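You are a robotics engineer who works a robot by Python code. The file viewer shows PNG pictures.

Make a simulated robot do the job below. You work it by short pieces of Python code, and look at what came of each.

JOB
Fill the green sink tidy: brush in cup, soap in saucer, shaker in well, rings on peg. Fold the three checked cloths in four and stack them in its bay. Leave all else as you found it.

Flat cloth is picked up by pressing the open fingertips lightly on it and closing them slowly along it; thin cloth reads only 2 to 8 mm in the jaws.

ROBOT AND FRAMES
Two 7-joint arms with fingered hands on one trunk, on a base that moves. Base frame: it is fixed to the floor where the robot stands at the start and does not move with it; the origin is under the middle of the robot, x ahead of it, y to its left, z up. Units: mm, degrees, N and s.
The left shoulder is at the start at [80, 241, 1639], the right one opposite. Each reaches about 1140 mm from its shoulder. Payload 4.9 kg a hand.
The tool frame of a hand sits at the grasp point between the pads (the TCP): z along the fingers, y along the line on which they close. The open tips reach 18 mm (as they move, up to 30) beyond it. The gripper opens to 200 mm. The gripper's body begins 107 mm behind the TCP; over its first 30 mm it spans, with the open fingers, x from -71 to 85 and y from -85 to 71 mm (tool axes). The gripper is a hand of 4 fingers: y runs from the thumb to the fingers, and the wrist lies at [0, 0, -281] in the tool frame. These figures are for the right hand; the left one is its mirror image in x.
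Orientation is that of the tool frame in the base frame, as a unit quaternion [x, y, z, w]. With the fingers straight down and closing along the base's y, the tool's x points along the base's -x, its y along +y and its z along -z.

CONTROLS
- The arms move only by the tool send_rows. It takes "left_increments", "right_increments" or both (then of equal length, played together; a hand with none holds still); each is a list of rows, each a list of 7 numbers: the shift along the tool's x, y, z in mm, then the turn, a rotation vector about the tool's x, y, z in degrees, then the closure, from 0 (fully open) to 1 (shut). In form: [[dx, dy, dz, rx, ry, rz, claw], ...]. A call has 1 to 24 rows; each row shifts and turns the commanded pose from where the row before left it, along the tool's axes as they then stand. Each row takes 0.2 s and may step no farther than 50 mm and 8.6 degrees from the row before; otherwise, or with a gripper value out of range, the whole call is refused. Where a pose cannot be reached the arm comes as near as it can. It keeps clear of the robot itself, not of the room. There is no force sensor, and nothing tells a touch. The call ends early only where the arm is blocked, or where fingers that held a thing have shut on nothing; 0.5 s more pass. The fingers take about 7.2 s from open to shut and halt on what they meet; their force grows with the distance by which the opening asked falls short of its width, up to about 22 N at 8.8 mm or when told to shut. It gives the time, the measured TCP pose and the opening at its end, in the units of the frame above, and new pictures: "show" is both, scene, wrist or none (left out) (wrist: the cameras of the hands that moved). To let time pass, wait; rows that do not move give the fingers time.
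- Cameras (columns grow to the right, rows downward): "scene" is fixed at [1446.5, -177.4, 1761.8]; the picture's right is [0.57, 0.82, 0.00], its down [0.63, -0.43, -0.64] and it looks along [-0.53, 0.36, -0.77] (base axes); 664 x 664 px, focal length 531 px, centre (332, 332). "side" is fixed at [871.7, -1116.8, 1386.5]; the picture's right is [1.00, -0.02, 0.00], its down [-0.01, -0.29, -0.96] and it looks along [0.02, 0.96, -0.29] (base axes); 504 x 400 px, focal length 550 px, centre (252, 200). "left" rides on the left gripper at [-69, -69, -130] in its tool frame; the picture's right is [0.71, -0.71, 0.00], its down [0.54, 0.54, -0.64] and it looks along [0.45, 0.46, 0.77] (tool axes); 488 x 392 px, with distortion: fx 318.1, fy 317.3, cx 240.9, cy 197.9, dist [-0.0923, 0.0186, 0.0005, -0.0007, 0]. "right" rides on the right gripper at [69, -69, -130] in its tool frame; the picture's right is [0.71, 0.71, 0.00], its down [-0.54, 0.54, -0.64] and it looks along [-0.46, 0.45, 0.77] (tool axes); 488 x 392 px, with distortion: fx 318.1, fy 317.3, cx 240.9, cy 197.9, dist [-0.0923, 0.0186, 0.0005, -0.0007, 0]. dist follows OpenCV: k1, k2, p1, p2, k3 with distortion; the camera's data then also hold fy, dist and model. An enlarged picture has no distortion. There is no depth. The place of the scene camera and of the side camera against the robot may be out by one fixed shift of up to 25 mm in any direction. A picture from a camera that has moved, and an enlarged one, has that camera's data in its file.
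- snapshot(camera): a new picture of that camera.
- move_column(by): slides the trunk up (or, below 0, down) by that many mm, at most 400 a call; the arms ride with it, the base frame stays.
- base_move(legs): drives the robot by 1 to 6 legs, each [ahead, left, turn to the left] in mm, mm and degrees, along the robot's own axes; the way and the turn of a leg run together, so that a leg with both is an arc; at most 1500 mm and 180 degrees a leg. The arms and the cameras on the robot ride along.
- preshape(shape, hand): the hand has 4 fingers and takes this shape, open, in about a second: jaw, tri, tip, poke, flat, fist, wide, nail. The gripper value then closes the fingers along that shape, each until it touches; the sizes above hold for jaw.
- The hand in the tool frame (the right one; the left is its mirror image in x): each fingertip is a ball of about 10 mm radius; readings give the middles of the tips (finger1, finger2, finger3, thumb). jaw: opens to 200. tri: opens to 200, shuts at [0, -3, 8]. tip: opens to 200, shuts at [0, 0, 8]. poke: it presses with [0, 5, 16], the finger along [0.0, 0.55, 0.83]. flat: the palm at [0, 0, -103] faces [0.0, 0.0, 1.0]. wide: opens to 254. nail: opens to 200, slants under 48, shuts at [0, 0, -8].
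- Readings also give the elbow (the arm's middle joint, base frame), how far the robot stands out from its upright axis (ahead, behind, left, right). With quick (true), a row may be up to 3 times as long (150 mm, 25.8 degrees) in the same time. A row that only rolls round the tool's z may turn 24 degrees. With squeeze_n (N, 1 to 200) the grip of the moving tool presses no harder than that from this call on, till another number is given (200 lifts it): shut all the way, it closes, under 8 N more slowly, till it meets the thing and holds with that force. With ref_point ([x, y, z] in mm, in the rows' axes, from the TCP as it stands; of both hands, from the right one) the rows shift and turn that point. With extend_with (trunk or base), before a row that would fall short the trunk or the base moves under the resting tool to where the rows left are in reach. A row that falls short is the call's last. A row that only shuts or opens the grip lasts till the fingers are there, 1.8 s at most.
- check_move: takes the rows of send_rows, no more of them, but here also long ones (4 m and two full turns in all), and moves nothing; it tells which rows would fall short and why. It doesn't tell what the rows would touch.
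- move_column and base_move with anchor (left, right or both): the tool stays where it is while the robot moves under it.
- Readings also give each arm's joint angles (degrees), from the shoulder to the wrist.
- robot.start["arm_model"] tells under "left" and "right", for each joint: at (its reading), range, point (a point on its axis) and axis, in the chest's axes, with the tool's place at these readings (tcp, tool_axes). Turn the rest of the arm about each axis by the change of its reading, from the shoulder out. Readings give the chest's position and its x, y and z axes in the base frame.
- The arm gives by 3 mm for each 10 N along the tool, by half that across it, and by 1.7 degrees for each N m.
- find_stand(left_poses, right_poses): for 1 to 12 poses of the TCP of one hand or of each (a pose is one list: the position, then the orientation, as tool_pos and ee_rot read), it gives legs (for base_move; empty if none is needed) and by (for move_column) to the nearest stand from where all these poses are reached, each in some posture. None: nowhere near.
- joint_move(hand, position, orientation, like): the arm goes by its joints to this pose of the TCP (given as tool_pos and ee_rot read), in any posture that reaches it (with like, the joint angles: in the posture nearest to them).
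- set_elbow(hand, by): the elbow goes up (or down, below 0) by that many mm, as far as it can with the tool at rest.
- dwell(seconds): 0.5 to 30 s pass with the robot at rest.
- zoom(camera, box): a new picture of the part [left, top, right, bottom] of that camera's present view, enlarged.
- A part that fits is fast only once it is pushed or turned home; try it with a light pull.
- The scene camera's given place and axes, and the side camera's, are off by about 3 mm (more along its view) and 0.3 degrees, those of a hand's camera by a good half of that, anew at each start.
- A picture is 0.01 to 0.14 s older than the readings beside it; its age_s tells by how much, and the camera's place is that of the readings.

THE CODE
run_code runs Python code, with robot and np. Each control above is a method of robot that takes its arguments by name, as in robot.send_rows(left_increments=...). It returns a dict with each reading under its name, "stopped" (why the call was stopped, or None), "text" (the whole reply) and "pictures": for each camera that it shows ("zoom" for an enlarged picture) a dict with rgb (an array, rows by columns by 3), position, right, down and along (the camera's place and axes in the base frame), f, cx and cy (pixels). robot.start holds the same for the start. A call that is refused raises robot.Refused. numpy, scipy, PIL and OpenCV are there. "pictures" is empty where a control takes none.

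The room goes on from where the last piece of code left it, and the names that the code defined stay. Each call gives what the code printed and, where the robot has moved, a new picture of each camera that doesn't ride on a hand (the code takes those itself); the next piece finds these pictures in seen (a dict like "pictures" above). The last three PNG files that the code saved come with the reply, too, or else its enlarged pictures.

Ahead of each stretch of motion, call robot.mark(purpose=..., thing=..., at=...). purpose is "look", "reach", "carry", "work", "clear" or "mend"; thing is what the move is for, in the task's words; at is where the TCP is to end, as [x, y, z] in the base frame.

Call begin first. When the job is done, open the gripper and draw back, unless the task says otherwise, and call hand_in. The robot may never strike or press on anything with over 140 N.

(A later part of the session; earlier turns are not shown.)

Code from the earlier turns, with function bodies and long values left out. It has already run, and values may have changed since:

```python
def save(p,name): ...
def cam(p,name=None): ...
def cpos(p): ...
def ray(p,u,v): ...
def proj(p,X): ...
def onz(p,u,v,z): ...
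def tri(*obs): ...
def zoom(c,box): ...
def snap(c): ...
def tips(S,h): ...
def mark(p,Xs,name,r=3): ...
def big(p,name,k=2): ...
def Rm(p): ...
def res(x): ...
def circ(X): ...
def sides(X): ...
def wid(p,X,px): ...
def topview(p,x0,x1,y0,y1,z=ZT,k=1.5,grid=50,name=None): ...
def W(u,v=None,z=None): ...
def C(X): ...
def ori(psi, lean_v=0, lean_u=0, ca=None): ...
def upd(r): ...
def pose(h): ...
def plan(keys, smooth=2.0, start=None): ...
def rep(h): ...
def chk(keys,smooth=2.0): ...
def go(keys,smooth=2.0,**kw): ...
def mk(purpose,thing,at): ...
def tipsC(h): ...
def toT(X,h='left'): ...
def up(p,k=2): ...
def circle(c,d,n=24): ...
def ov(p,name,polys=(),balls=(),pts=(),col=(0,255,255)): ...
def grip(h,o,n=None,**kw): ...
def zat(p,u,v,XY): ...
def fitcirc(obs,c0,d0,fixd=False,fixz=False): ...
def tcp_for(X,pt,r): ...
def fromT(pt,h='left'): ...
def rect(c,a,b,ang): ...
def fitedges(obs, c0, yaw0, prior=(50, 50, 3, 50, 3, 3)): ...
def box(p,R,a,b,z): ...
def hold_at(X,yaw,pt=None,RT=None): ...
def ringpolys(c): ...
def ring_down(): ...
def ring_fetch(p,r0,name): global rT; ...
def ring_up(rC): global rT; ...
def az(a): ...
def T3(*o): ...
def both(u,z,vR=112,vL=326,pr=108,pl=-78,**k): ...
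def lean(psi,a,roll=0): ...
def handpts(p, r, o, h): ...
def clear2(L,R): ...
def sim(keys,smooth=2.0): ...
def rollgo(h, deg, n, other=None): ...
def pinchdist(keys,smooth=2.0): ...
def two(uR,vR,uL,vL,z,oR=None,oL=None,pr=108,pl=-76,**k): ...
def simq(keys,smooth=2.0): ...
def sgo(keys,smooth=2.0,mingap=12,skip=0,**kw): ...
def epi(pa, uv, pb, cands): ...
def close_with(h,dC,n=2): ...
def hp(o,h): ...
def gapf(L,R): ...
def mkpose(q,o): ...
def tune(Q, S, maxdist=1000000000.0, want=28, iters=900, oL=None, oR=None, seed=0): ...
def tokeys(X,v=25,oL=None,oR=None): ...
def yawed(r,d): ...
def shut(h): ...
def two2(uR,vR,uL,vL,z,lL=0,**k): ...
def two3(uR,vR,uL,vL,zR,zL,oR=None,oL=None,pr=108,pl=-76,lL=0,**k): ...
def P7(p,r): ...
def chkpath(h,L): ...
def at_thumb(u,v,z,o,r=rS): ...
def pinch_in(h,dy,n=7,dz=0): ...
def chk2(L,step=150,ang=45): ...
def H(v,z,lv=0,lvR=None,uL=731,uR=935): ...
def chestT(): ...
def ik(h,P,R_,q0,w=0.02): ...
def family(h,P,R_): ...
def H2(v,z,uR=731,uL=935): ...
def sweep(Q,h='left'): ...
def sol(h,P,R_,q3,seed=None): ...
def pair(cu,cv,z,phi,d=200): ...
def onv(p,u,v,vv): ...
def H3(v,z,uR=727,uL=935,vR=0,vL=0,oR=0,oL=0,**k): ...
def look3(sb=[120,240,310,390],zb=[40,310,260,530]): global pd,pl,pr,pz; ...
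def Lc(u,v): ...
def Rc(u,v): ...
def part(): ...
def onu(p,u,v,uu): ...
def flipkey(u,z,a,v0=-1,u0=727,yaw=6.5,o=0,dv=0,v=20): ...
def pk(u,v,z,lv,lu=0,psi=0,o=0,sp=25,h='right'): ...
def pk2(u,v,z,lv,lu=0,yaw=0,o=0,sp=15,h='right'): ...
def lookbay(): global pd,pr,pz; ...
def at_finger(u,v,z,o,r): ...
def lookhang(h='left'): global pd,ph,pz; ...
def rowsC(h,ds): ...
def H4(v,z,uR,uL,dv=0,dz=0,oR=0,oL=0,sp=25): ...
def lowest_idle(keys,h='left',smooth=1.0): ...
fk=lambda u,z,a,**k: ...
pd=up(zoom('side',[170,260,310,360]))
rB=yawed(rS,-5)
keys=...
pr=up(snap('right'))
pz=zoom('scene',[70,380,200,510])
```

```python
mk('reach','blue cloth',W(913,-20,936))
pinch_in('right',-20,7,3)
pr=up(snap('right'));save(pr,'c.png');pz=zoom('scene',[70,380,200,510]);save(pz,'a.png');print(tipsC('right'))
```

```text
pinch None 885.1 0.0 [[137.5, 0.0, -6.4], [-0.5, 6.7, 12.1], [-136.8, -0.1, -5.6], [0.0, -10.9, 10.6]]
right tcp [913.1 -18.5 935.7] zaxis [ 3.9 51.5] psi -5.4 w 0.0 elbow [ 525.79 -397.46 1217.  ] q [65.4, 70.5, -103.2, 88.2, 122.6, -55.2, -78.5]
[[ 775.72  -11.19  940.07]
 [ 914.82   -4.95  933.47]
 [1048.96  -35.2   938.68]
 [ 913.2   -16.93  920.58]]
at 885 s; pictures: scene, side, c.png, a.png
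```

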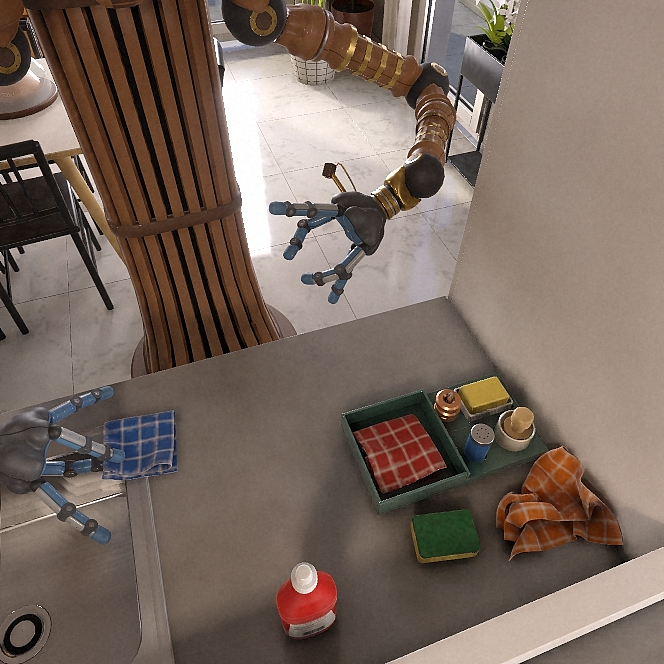

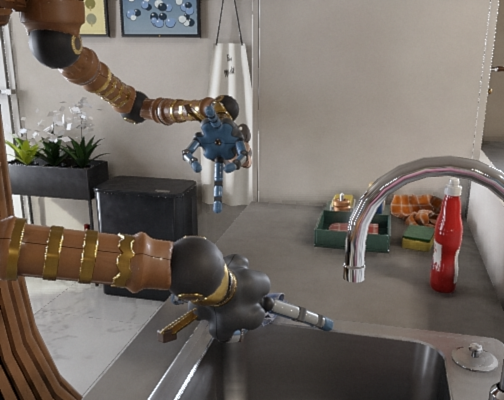

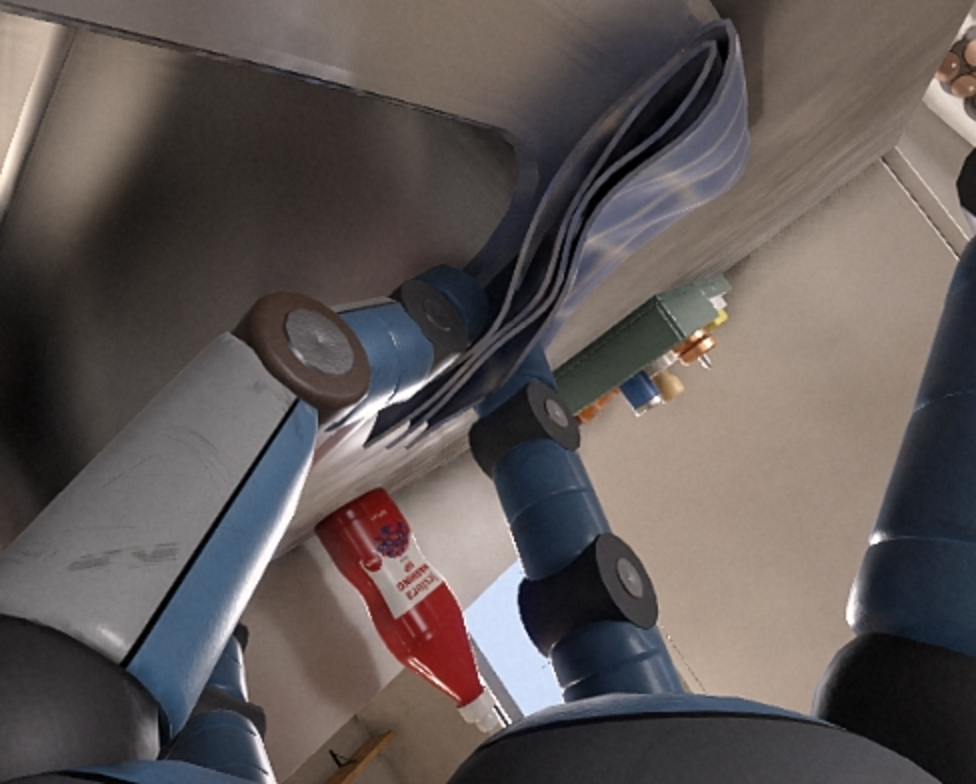

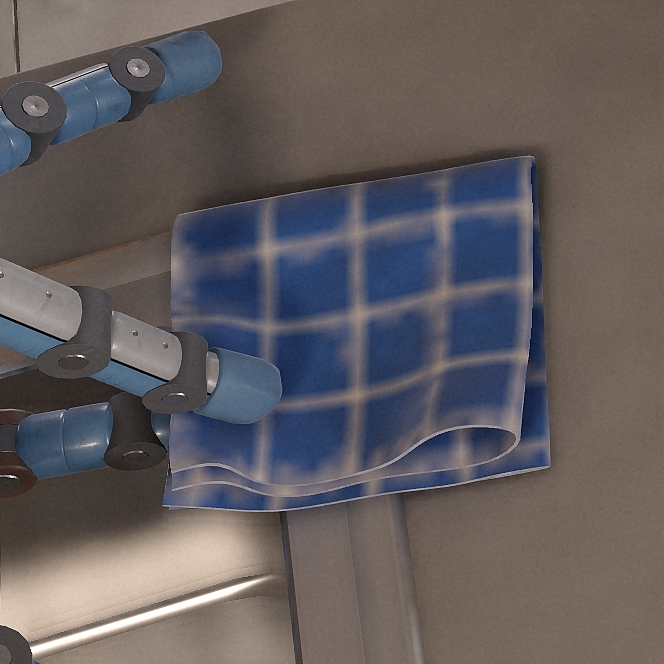

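```python
keys=[pk(914,10,968,48,0,-5),pk(917,46,1010,40,1,-3),pk(927,110,1055,34,3,-1),pk(982,280,1092,32,6),pk(1058,425,1098,33,9),pk(1076,466,1094,34,10)]
chk2(keys+[pk2(1080,492,1070,28,10,1),pk2(1080,498,1040,27,10,1),pk2(1083,468,1030,30,6,1),pk2(1086,436,968,25,4,1)])
o=simq(keys);print(o[:,0].min())
```

```text
[1, 2, 3, 5, 7, 8, 9, 10, 11, 12] every row is in reach
119.22524248700614
at 885 s; pictures: scene, side
```

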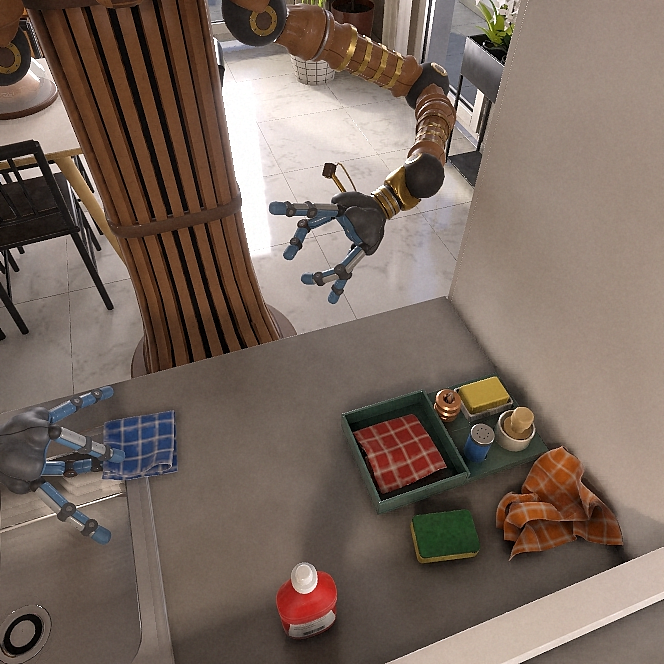

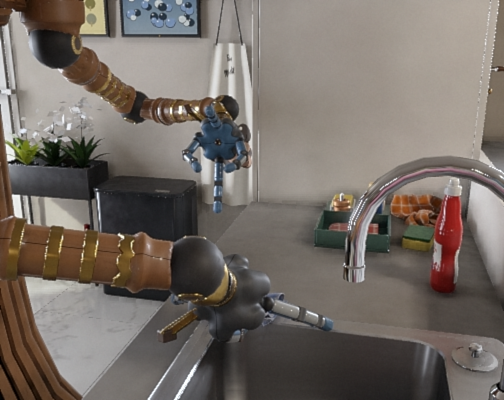

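```python
mk('carry','blue cloth',keys[-1]['right'][0])
sgo(keys);lookbay()
```

```text
gap [399, 386, 369, 350, 331, 311, 291, 271, 250, 229, 209, 190, 172, 156, 142, 133, 128, 124, 121, 119, 122, 128, 138, 147, 150] lowest [949. 902.]
rows 25 t 891.2
right tcp [1072.07  461.19 1103.7 ] zaxis [ 9.3 33.9] psi 3.8 w 0.0 elbow [ 750.06   -1.94 1383.  ] q [2.2, 91.8, -100.6, 55.0, 112.4, -49.4, -42.6]
at 892 s; pictures: scene, side, c.png, b.png, a.png
```

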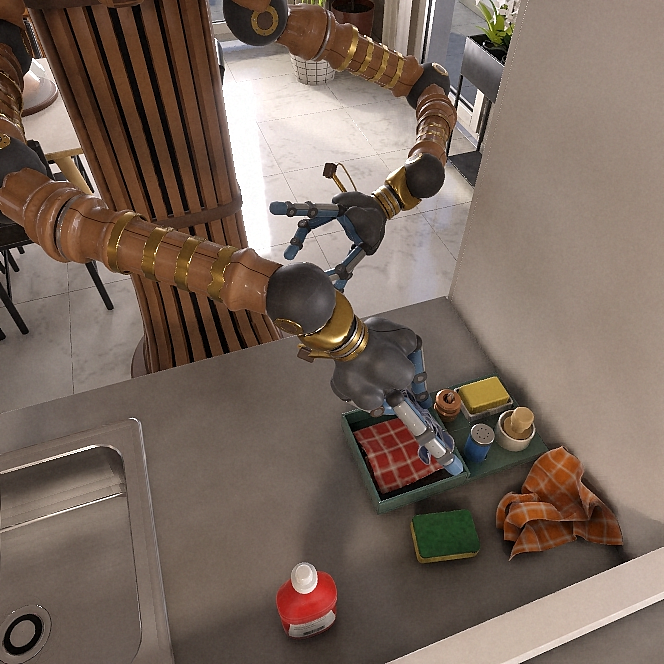

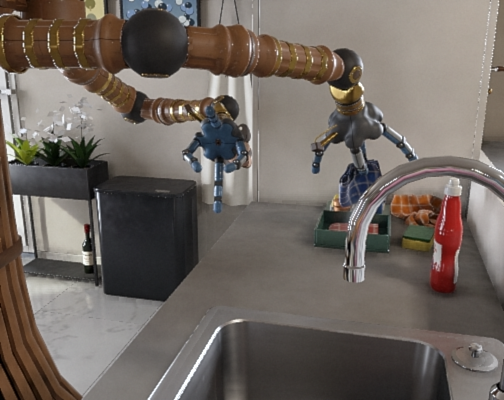

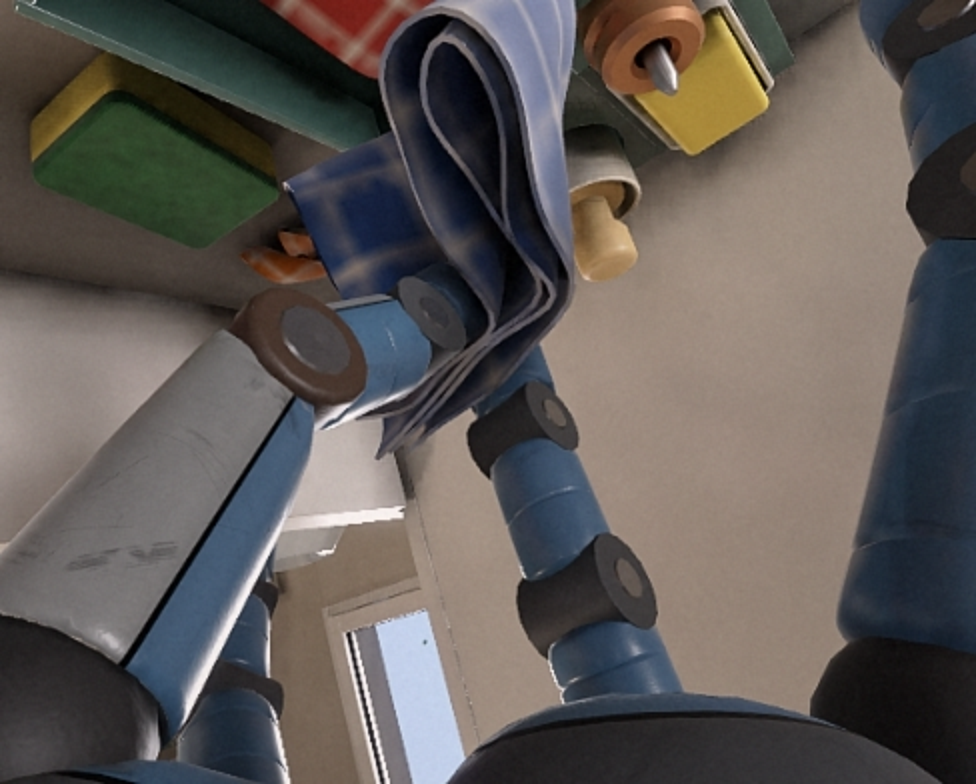

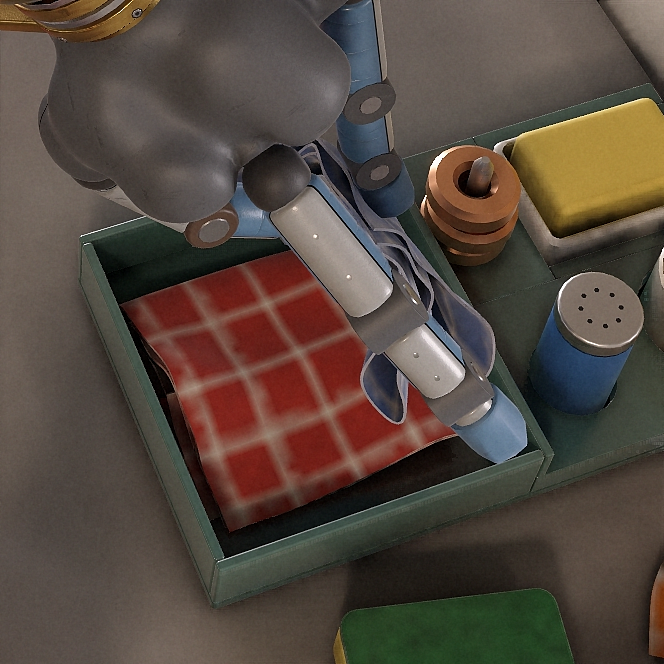

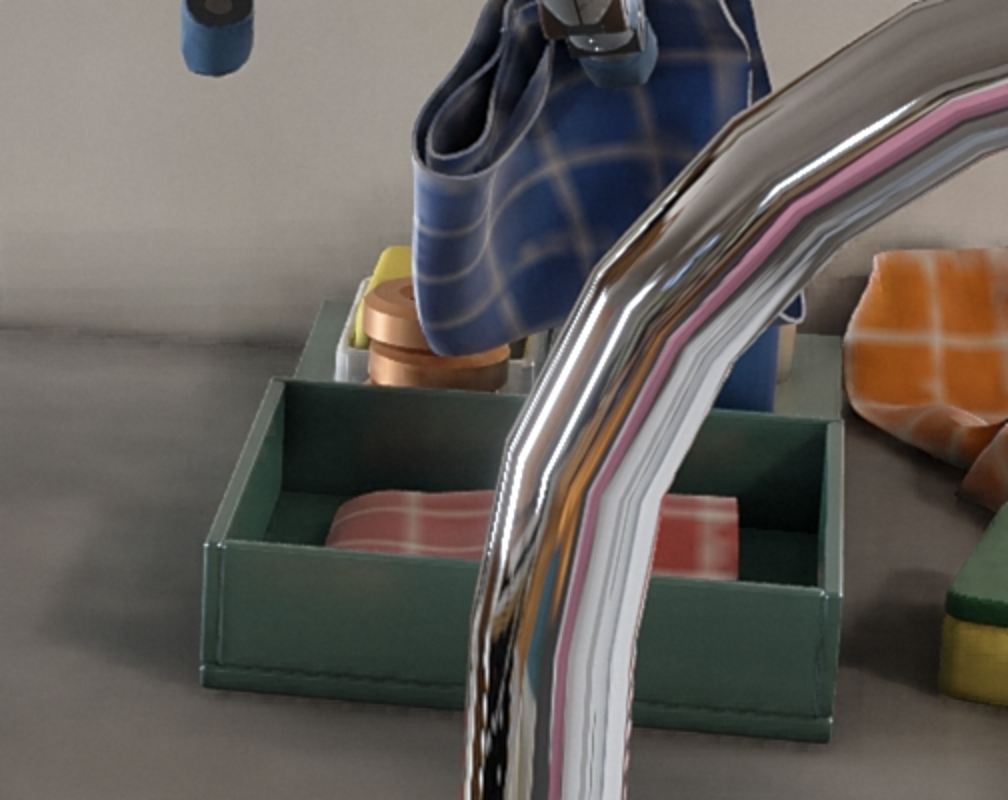

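```python
T3((pr,288,186),(pz,400,422));T3((pd,800,318),(pz,400,422));T3((pd,440,172),(pr,440,3))
print(onv(pd,440,355,470),onv(pd,440,355,490),onv(pd,440,355,510))
print(onz(pz,490,345,1005),C(onz(pz,490,345,1005)),C(onz(pz,490,345,1020)))
pq=up(zoom('side',[320,135,410,215]));save(pq,'a.png');pw=zoom('scene',[390,380,480,470]);save(pw,'b.png');print(tipsC('right'))
```

```text
[1130.33  464.   1005.75] [2.3, 2.3]
[1129.85  465.5  1008.42] [0.4, 0.4]
[1027.19  414.11 1057.68] [1.5, 1.5]
[1027.26  470.    987.86] [1025.83  490.    981.72] [1024.4   510.    975.57]
[1205.74  214.44 1005.  ] [1109.15  519.2  1005.  ] [1115.44  512.99 1020.  ]
[[ 960.03  469.84 1079.89]
 [1074.01  472.88 1098.35]
 [1187.29  458.63 1118.57]
 [1074.72  457.03 1086.63]]
at 892 s; pictures: a.png, b.png
```

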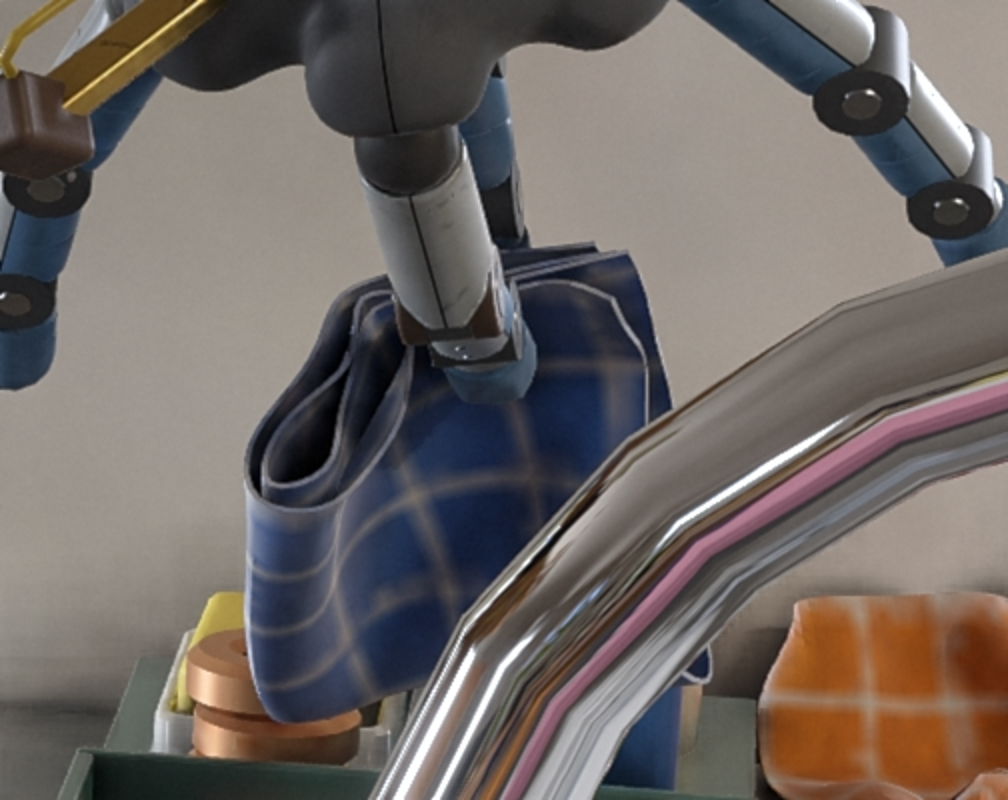

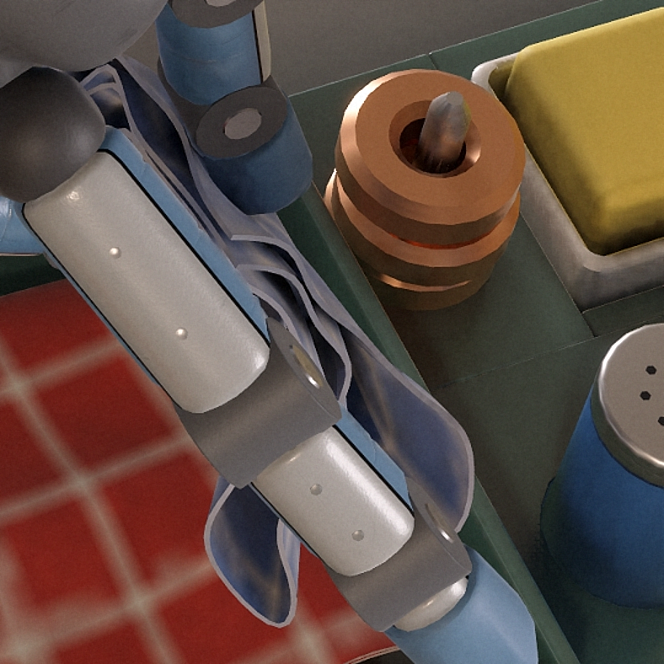

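```python
keys=[pk2(1069,490,1072,33,6,1),pk2(1068,500,1036,32,4,1)]
chk2(keys+[pk2(1074,470,1026,34,3,1),pk2(1080,444,1006,38,2,1),pk2(1085,432,984,36,2,1),pk2(1087,436,966,27,3,1)])
mk('carry','blue cloth',keys[-1]['right'][0])
sgo(keys,smooth=1.5);lookbay()
```

```text
[1, 2, 3, 4, 5, 6] every row is in reach
gap [148, 148, 149, 152, 155, 159, 161] lowest [ 949. 1022.]
rows 7 t 893.8
right tcp [1067.25  493.85 1044.6 ] zaxis [ 3.5 32. ] psi 2.3 w 0.0 elbow [ 733.41   79.53 1335.  ] q [-8.4, 85.3, -96.4, 35.4, 115.0, -57.9, -53.0]
at 894 s; pictures: scene, side, c.png, b.png, a.png
```

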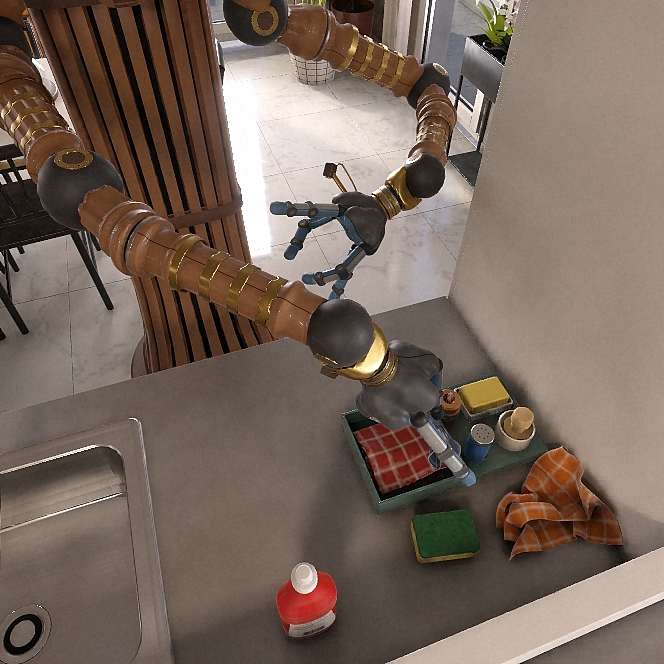

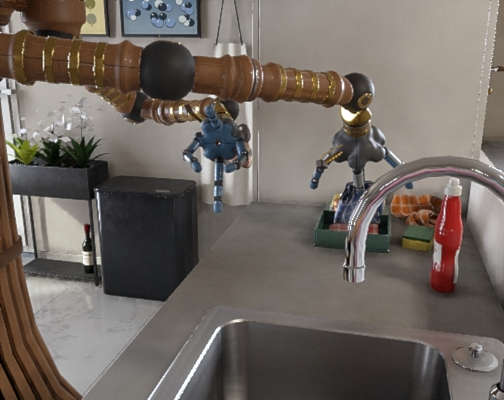

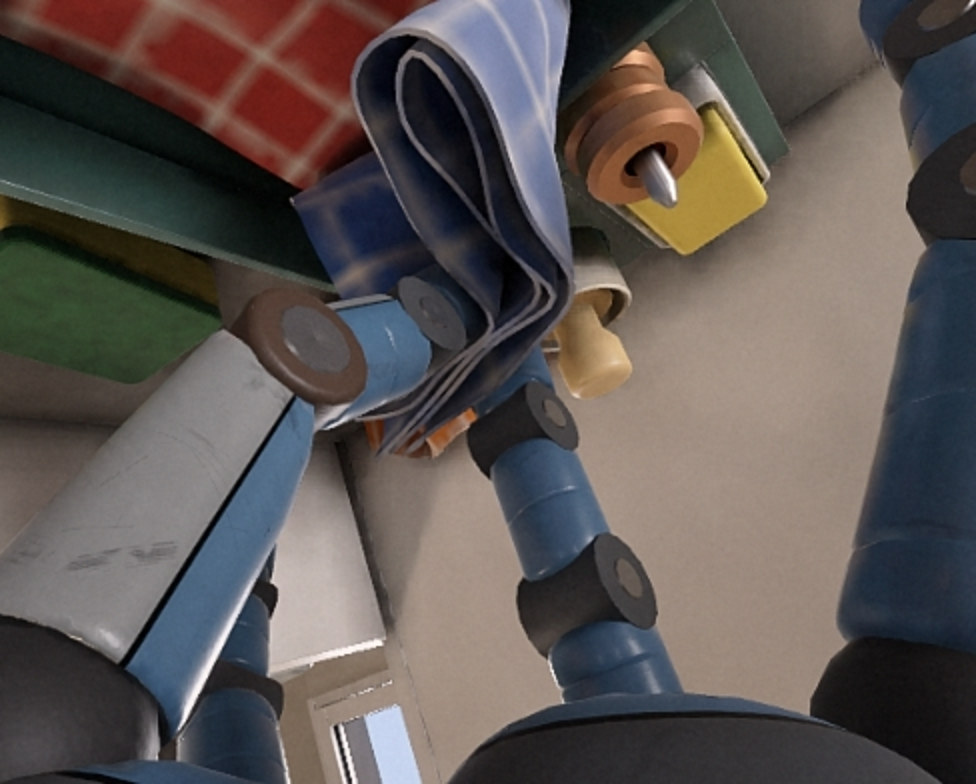

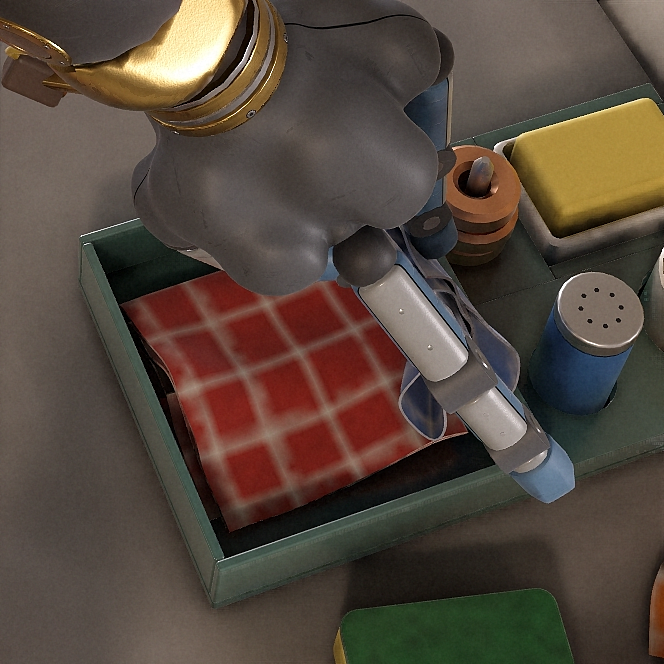

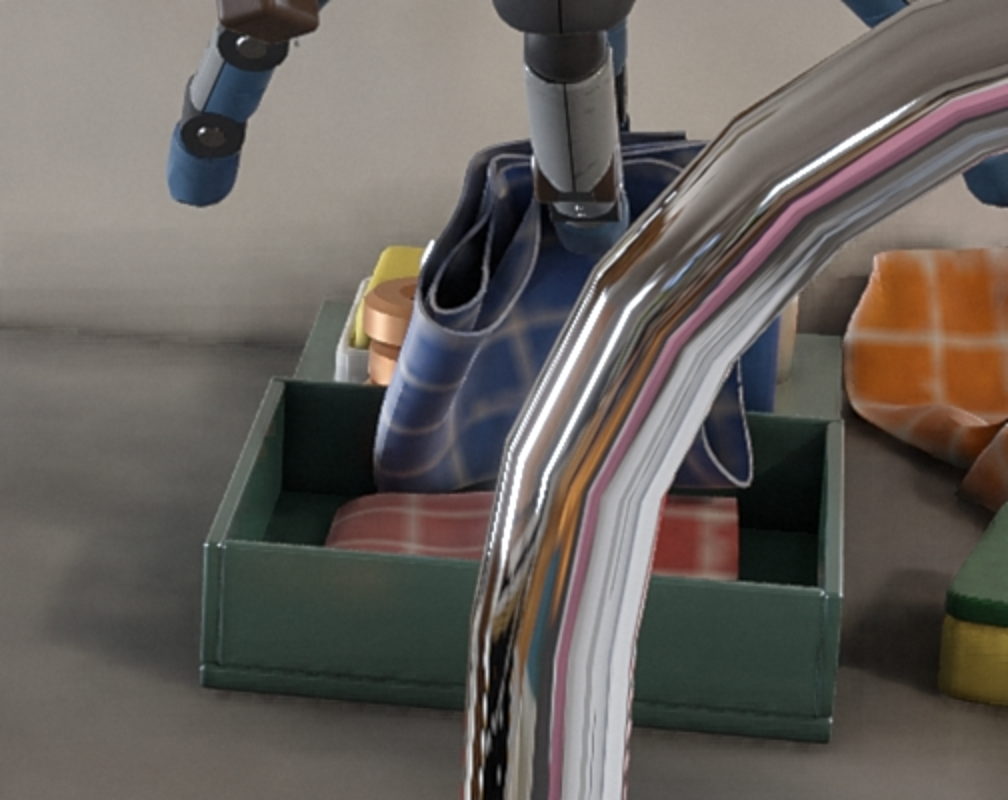

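```python
keys=[pk2(1072,478,1026,34,3,1),pk2(1079,452,1008,38,2,1),pk2(1083,440,992,38,2,1)]
mk('carry','blue cloth',keys[-1]['right'][0])
sgo(keys,smooth=1.5);lookbay()
```

```text
gap [161, 162, 165, 169, 176, 183, 186] lowest [949. 978.]
rows 7 t 895.8
right tcp [1083.63  432.71 1000.7 ] zaxis [ 1.4 37.9] psi 1.6 w 0.0 elbow [ 738.88   28.2  1296.  ] q [-1.7, 79.9, -92.7, 36.3, 118.7, -57.0, -62.8]
at 896 s; pictures: scene, side, c.png, b.png, a.png
```

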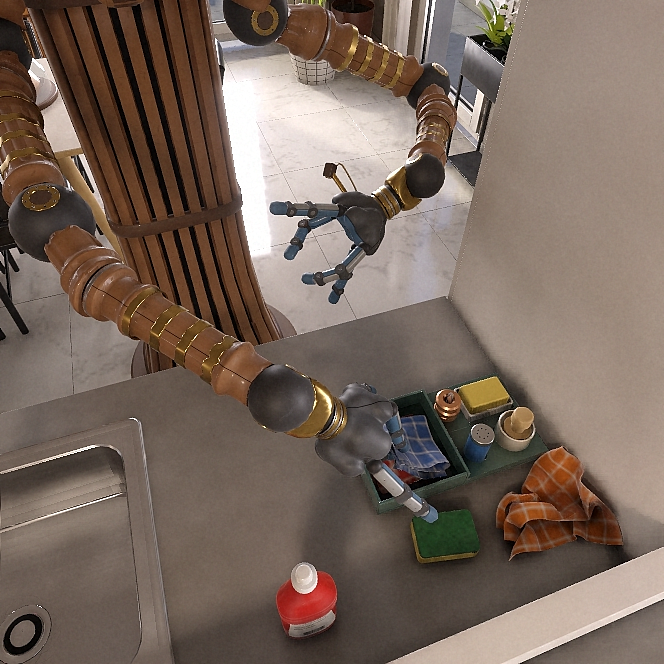

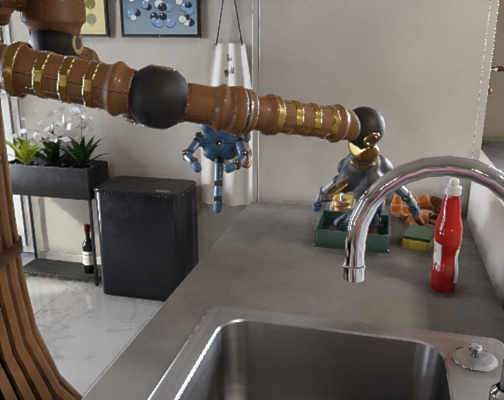

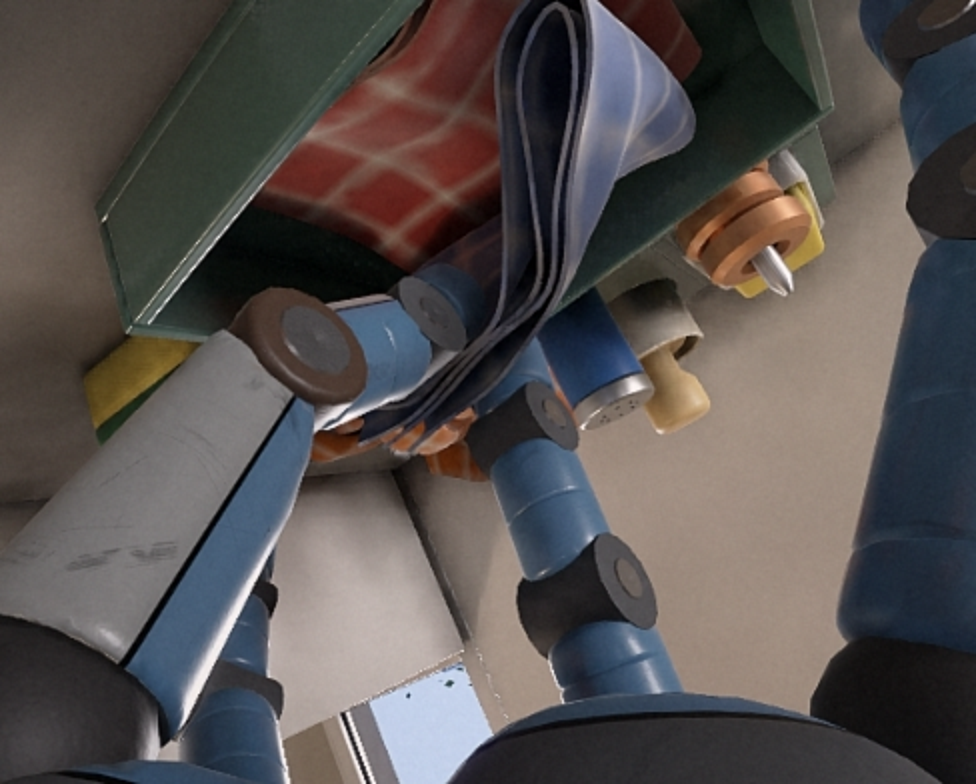

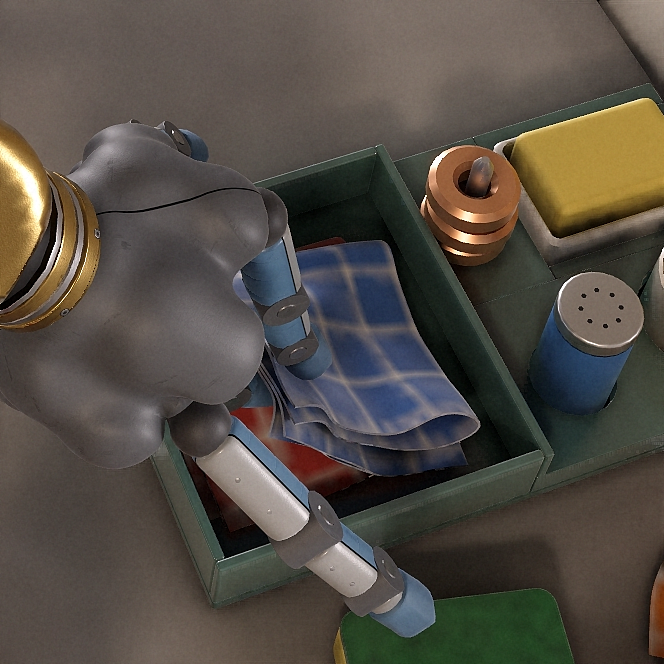

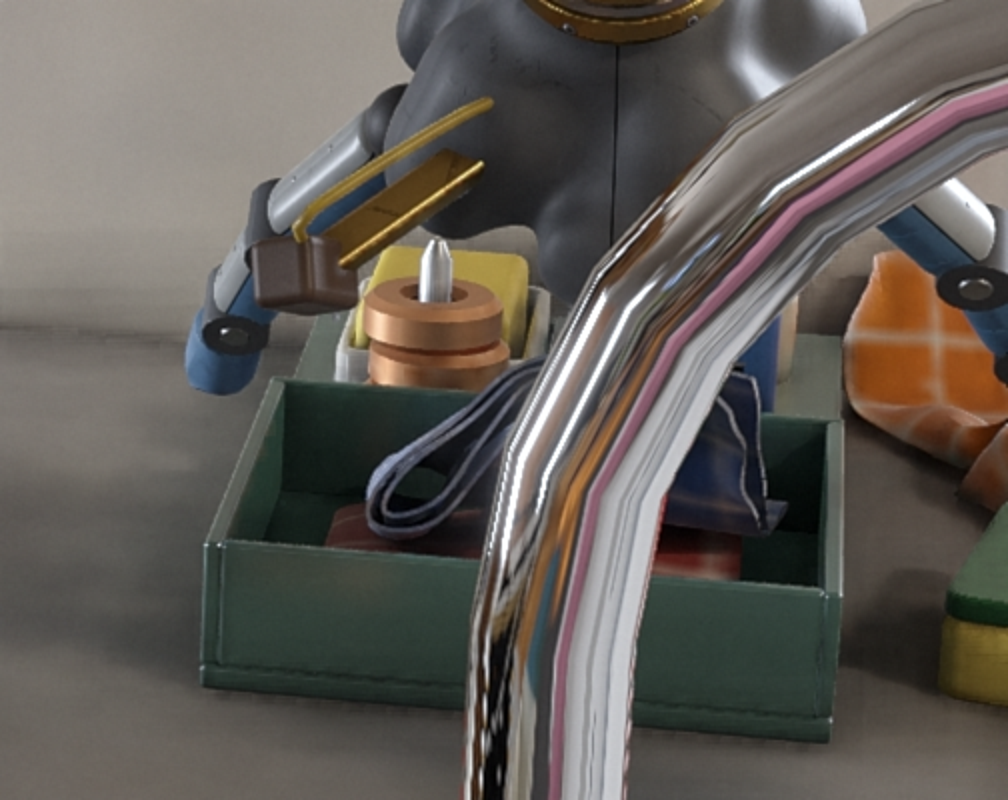

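```python
keys=[pk2(1086,435,978,34,2,1,sp=8),pk2(1087,437,963,27,3,1,sp=8)]
mk('carry','blue cloth',keys[-1]['right'][0])
sgo(keys,smooth=1.2);lookbay();print(tipsC('right'))
```

```text
gap [189, 194, 199, 203, 205] lowest [949. 951.]
rows 5 t 897.4
right tcp [1085.51  432.28  974.2 ] zaxis [ 2.3 27. ] psi 1.8 w 0.0 elbow [ 725.21   90.79 1301.  ] q [-10.1, 80.9, -96.2, 25.1, 114.2, -61.9, -61.4]
[[ 969.46  434.25  963.79]
 [1086.27  443.24  967.24]
 [1201.67  435.29  975.24]
 [1086.35  426.04  957.59]]
at 898 s; pictures: scene, side, c.png, b.png, a.png
```

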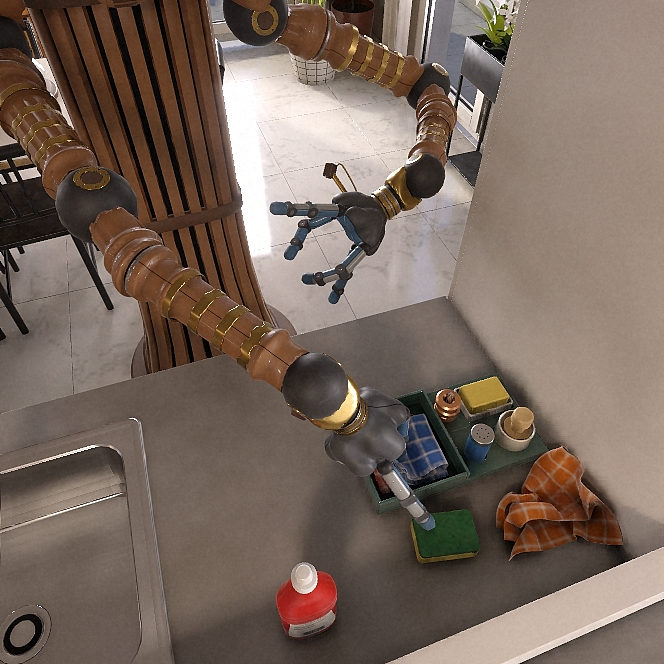

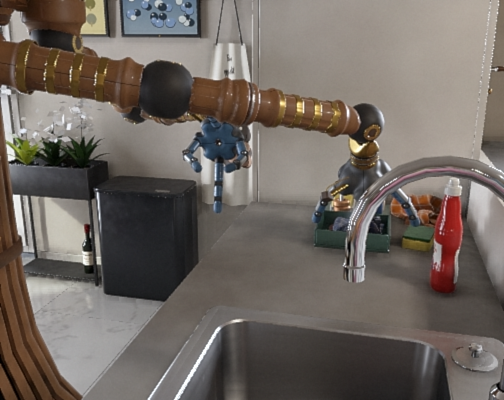

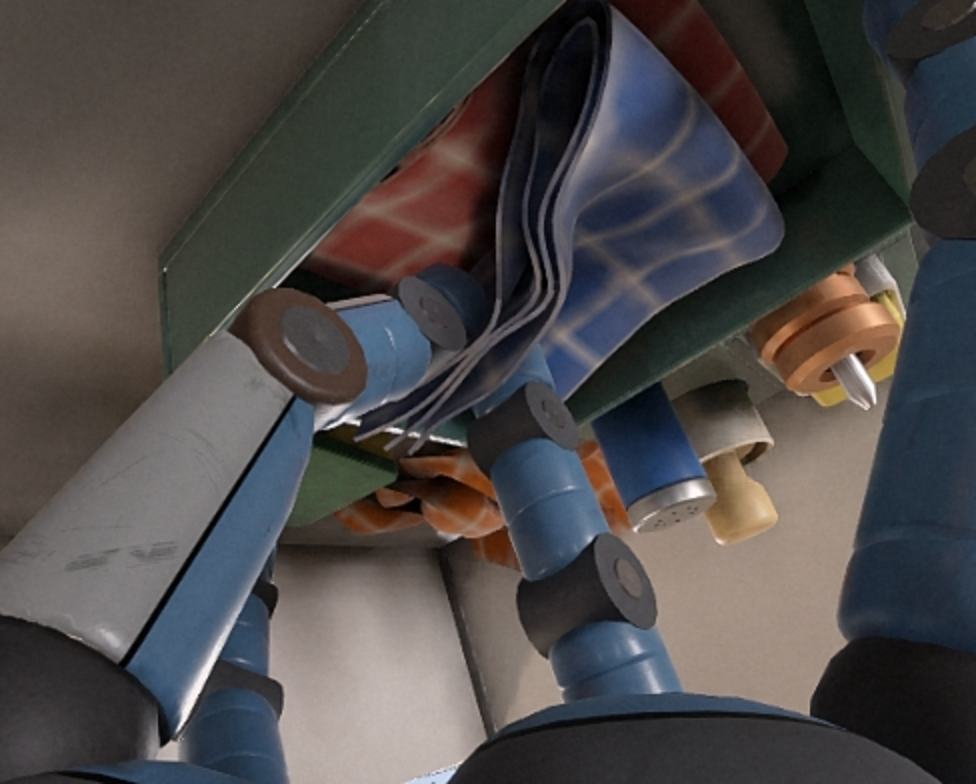

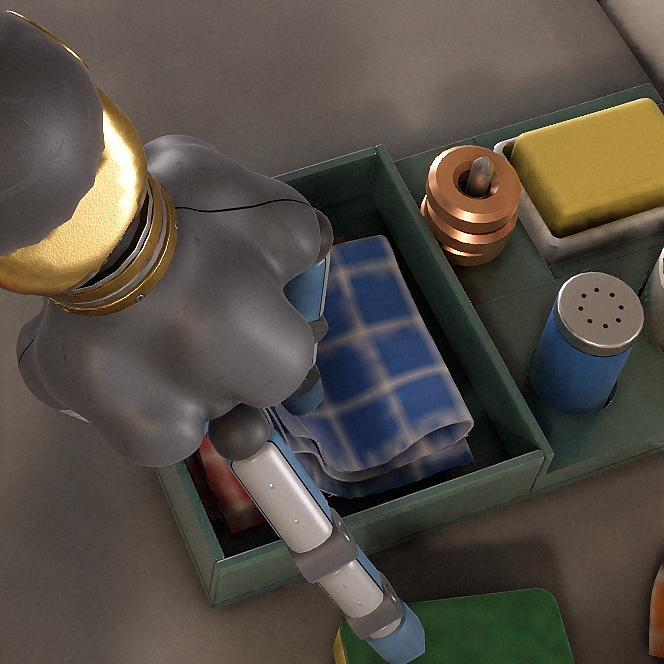

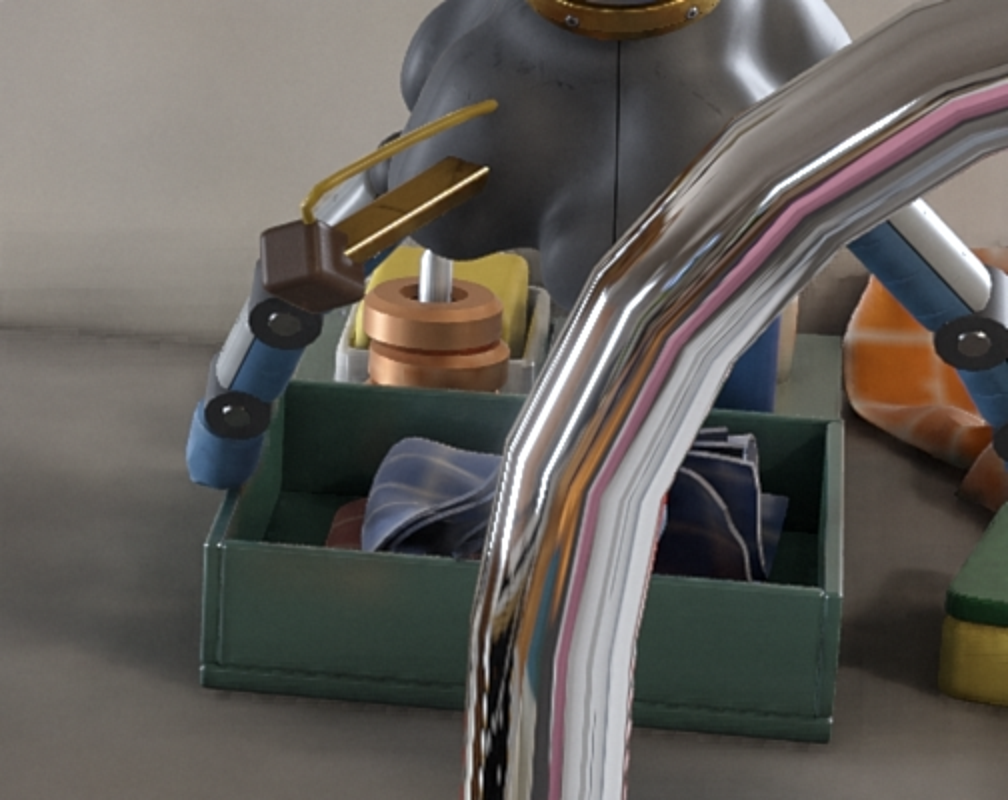

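```python
rr=pose('right')[1]
keys=[{'right':at_thumb(1086,424,960,26,rr),'n':6},{'right':at_thumb(1086,413,980,30,rr),'v':10},{'right':at_thumb(1082,392,1025,34,rr),'v':18}]
mk('clear','blue cloth',keys[-1]['right'][0])
sgo(keys,smooth=1.0);lookbay();print(tipsC('right'))
```

```text
gap [203, 172, 171, 171, 170, 170, 169, 164, 160, 153, 145, 138, 136] lowest [949. 950.]
rows 13 t 901.2
right tcp [1082.16  411.92 1042.4 ] zaxis [ 2.5 27. ] psi 2.0 w 33.9 elbow [ 745.9    29.04 1348.  ] q [-1.8, 87.4, -99.7, 40.6, 115.2, -61.8, -53.2]
[[ 935.49  404.87 1046.47]
 [1081.19  439.11 1047.35]
 [1227.05  407.6  1062.34]
 [1083.19  392.52 1023.9 ]]
at 901 s; pictures: scene, side, c.png, b.png, a.png
```

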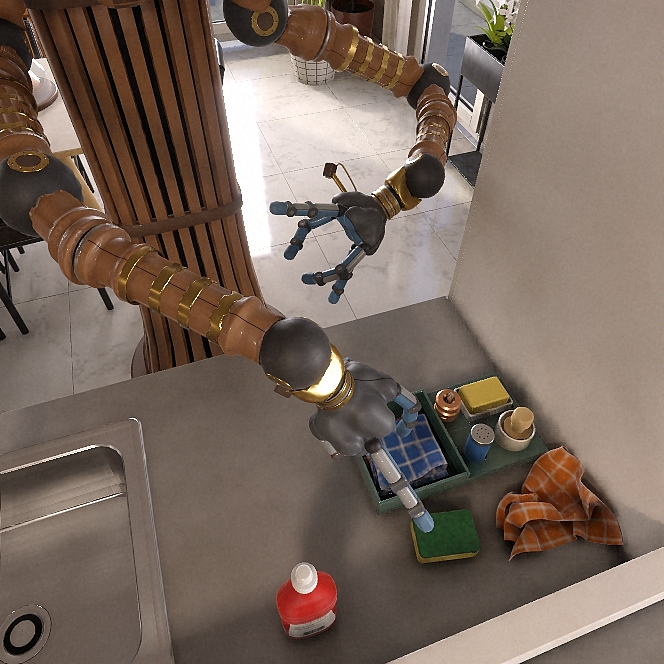

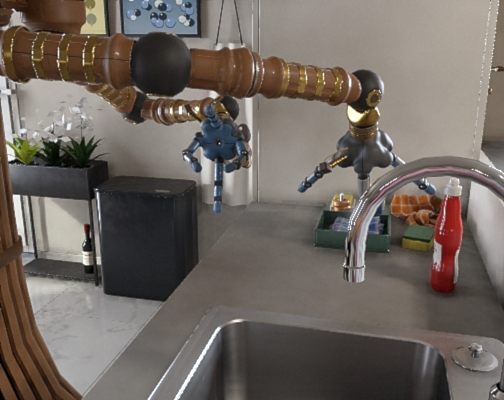

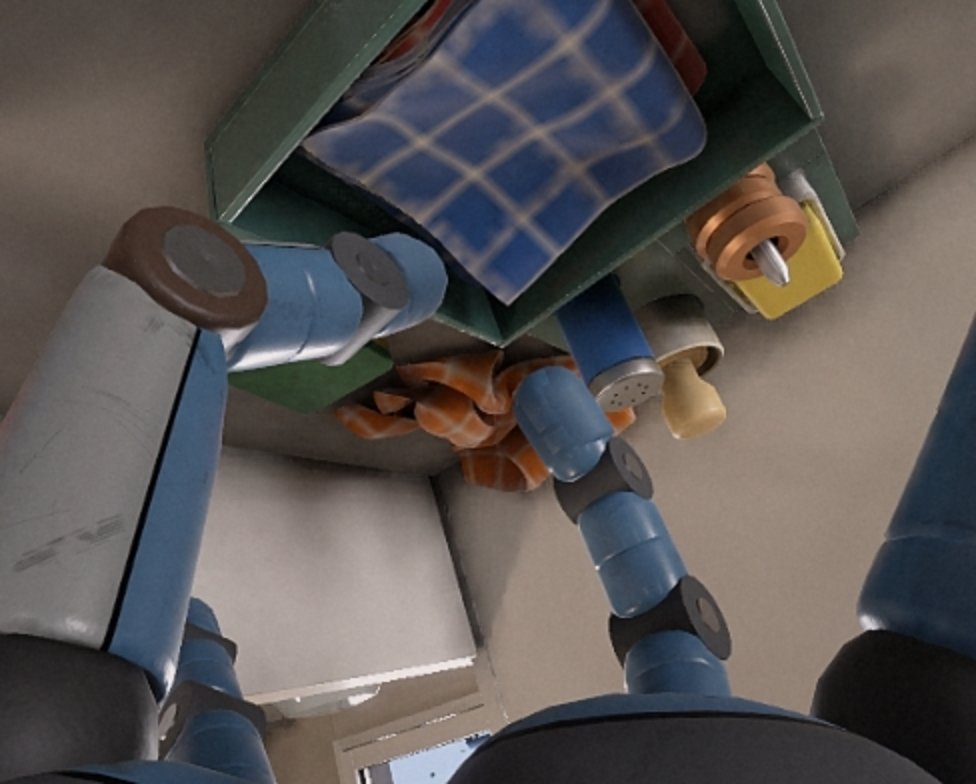

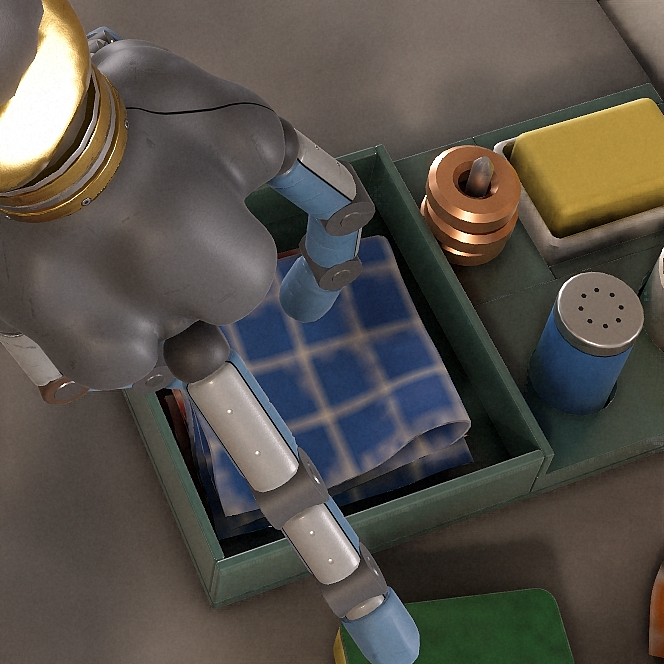

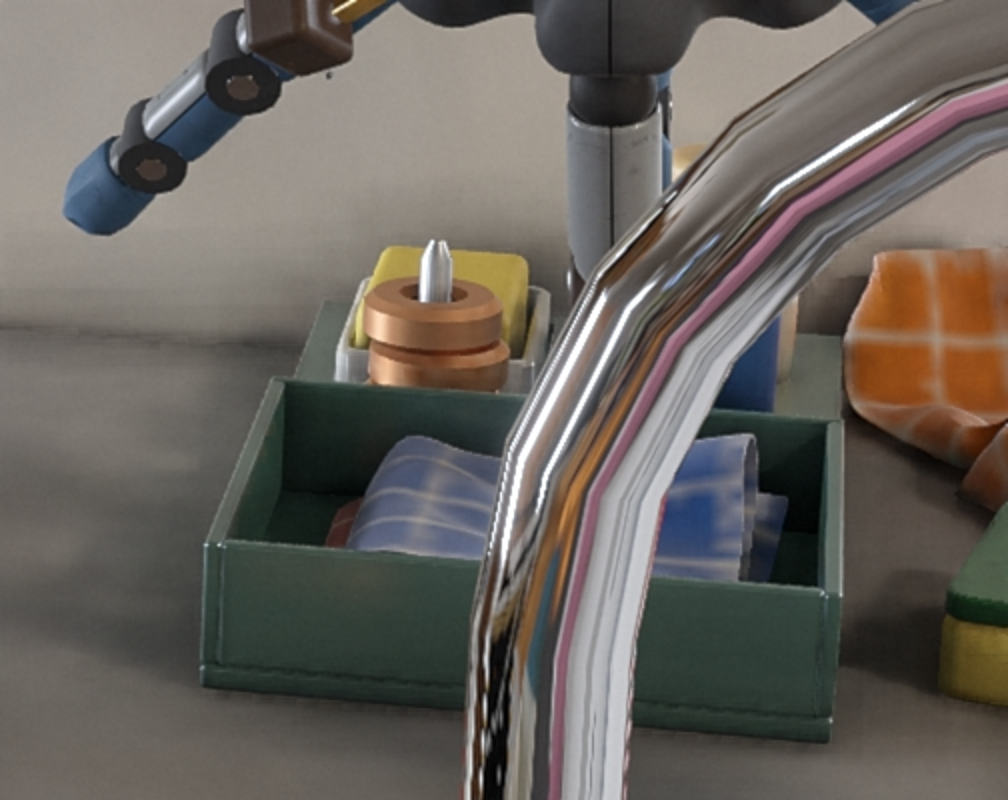

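```python
pz=zoom('scene',[485,430,635,580]);save(pz,'a.png')
pd=up(zoom('side',[380,175,460,238]));save(pd,'b.png')
pq=up(zoom('right',[155,160,330,260]));save(pq,'c.png')
pl=snap('left');print(pz['rgb'].shape,pd['rgb'].shape,pq['rgb'].shape)
```

```text
(664, 664, 3) (800, 1008, 3) (784, 976, 3)
at 901 s; pictures: a.png, b.png, c.png
```

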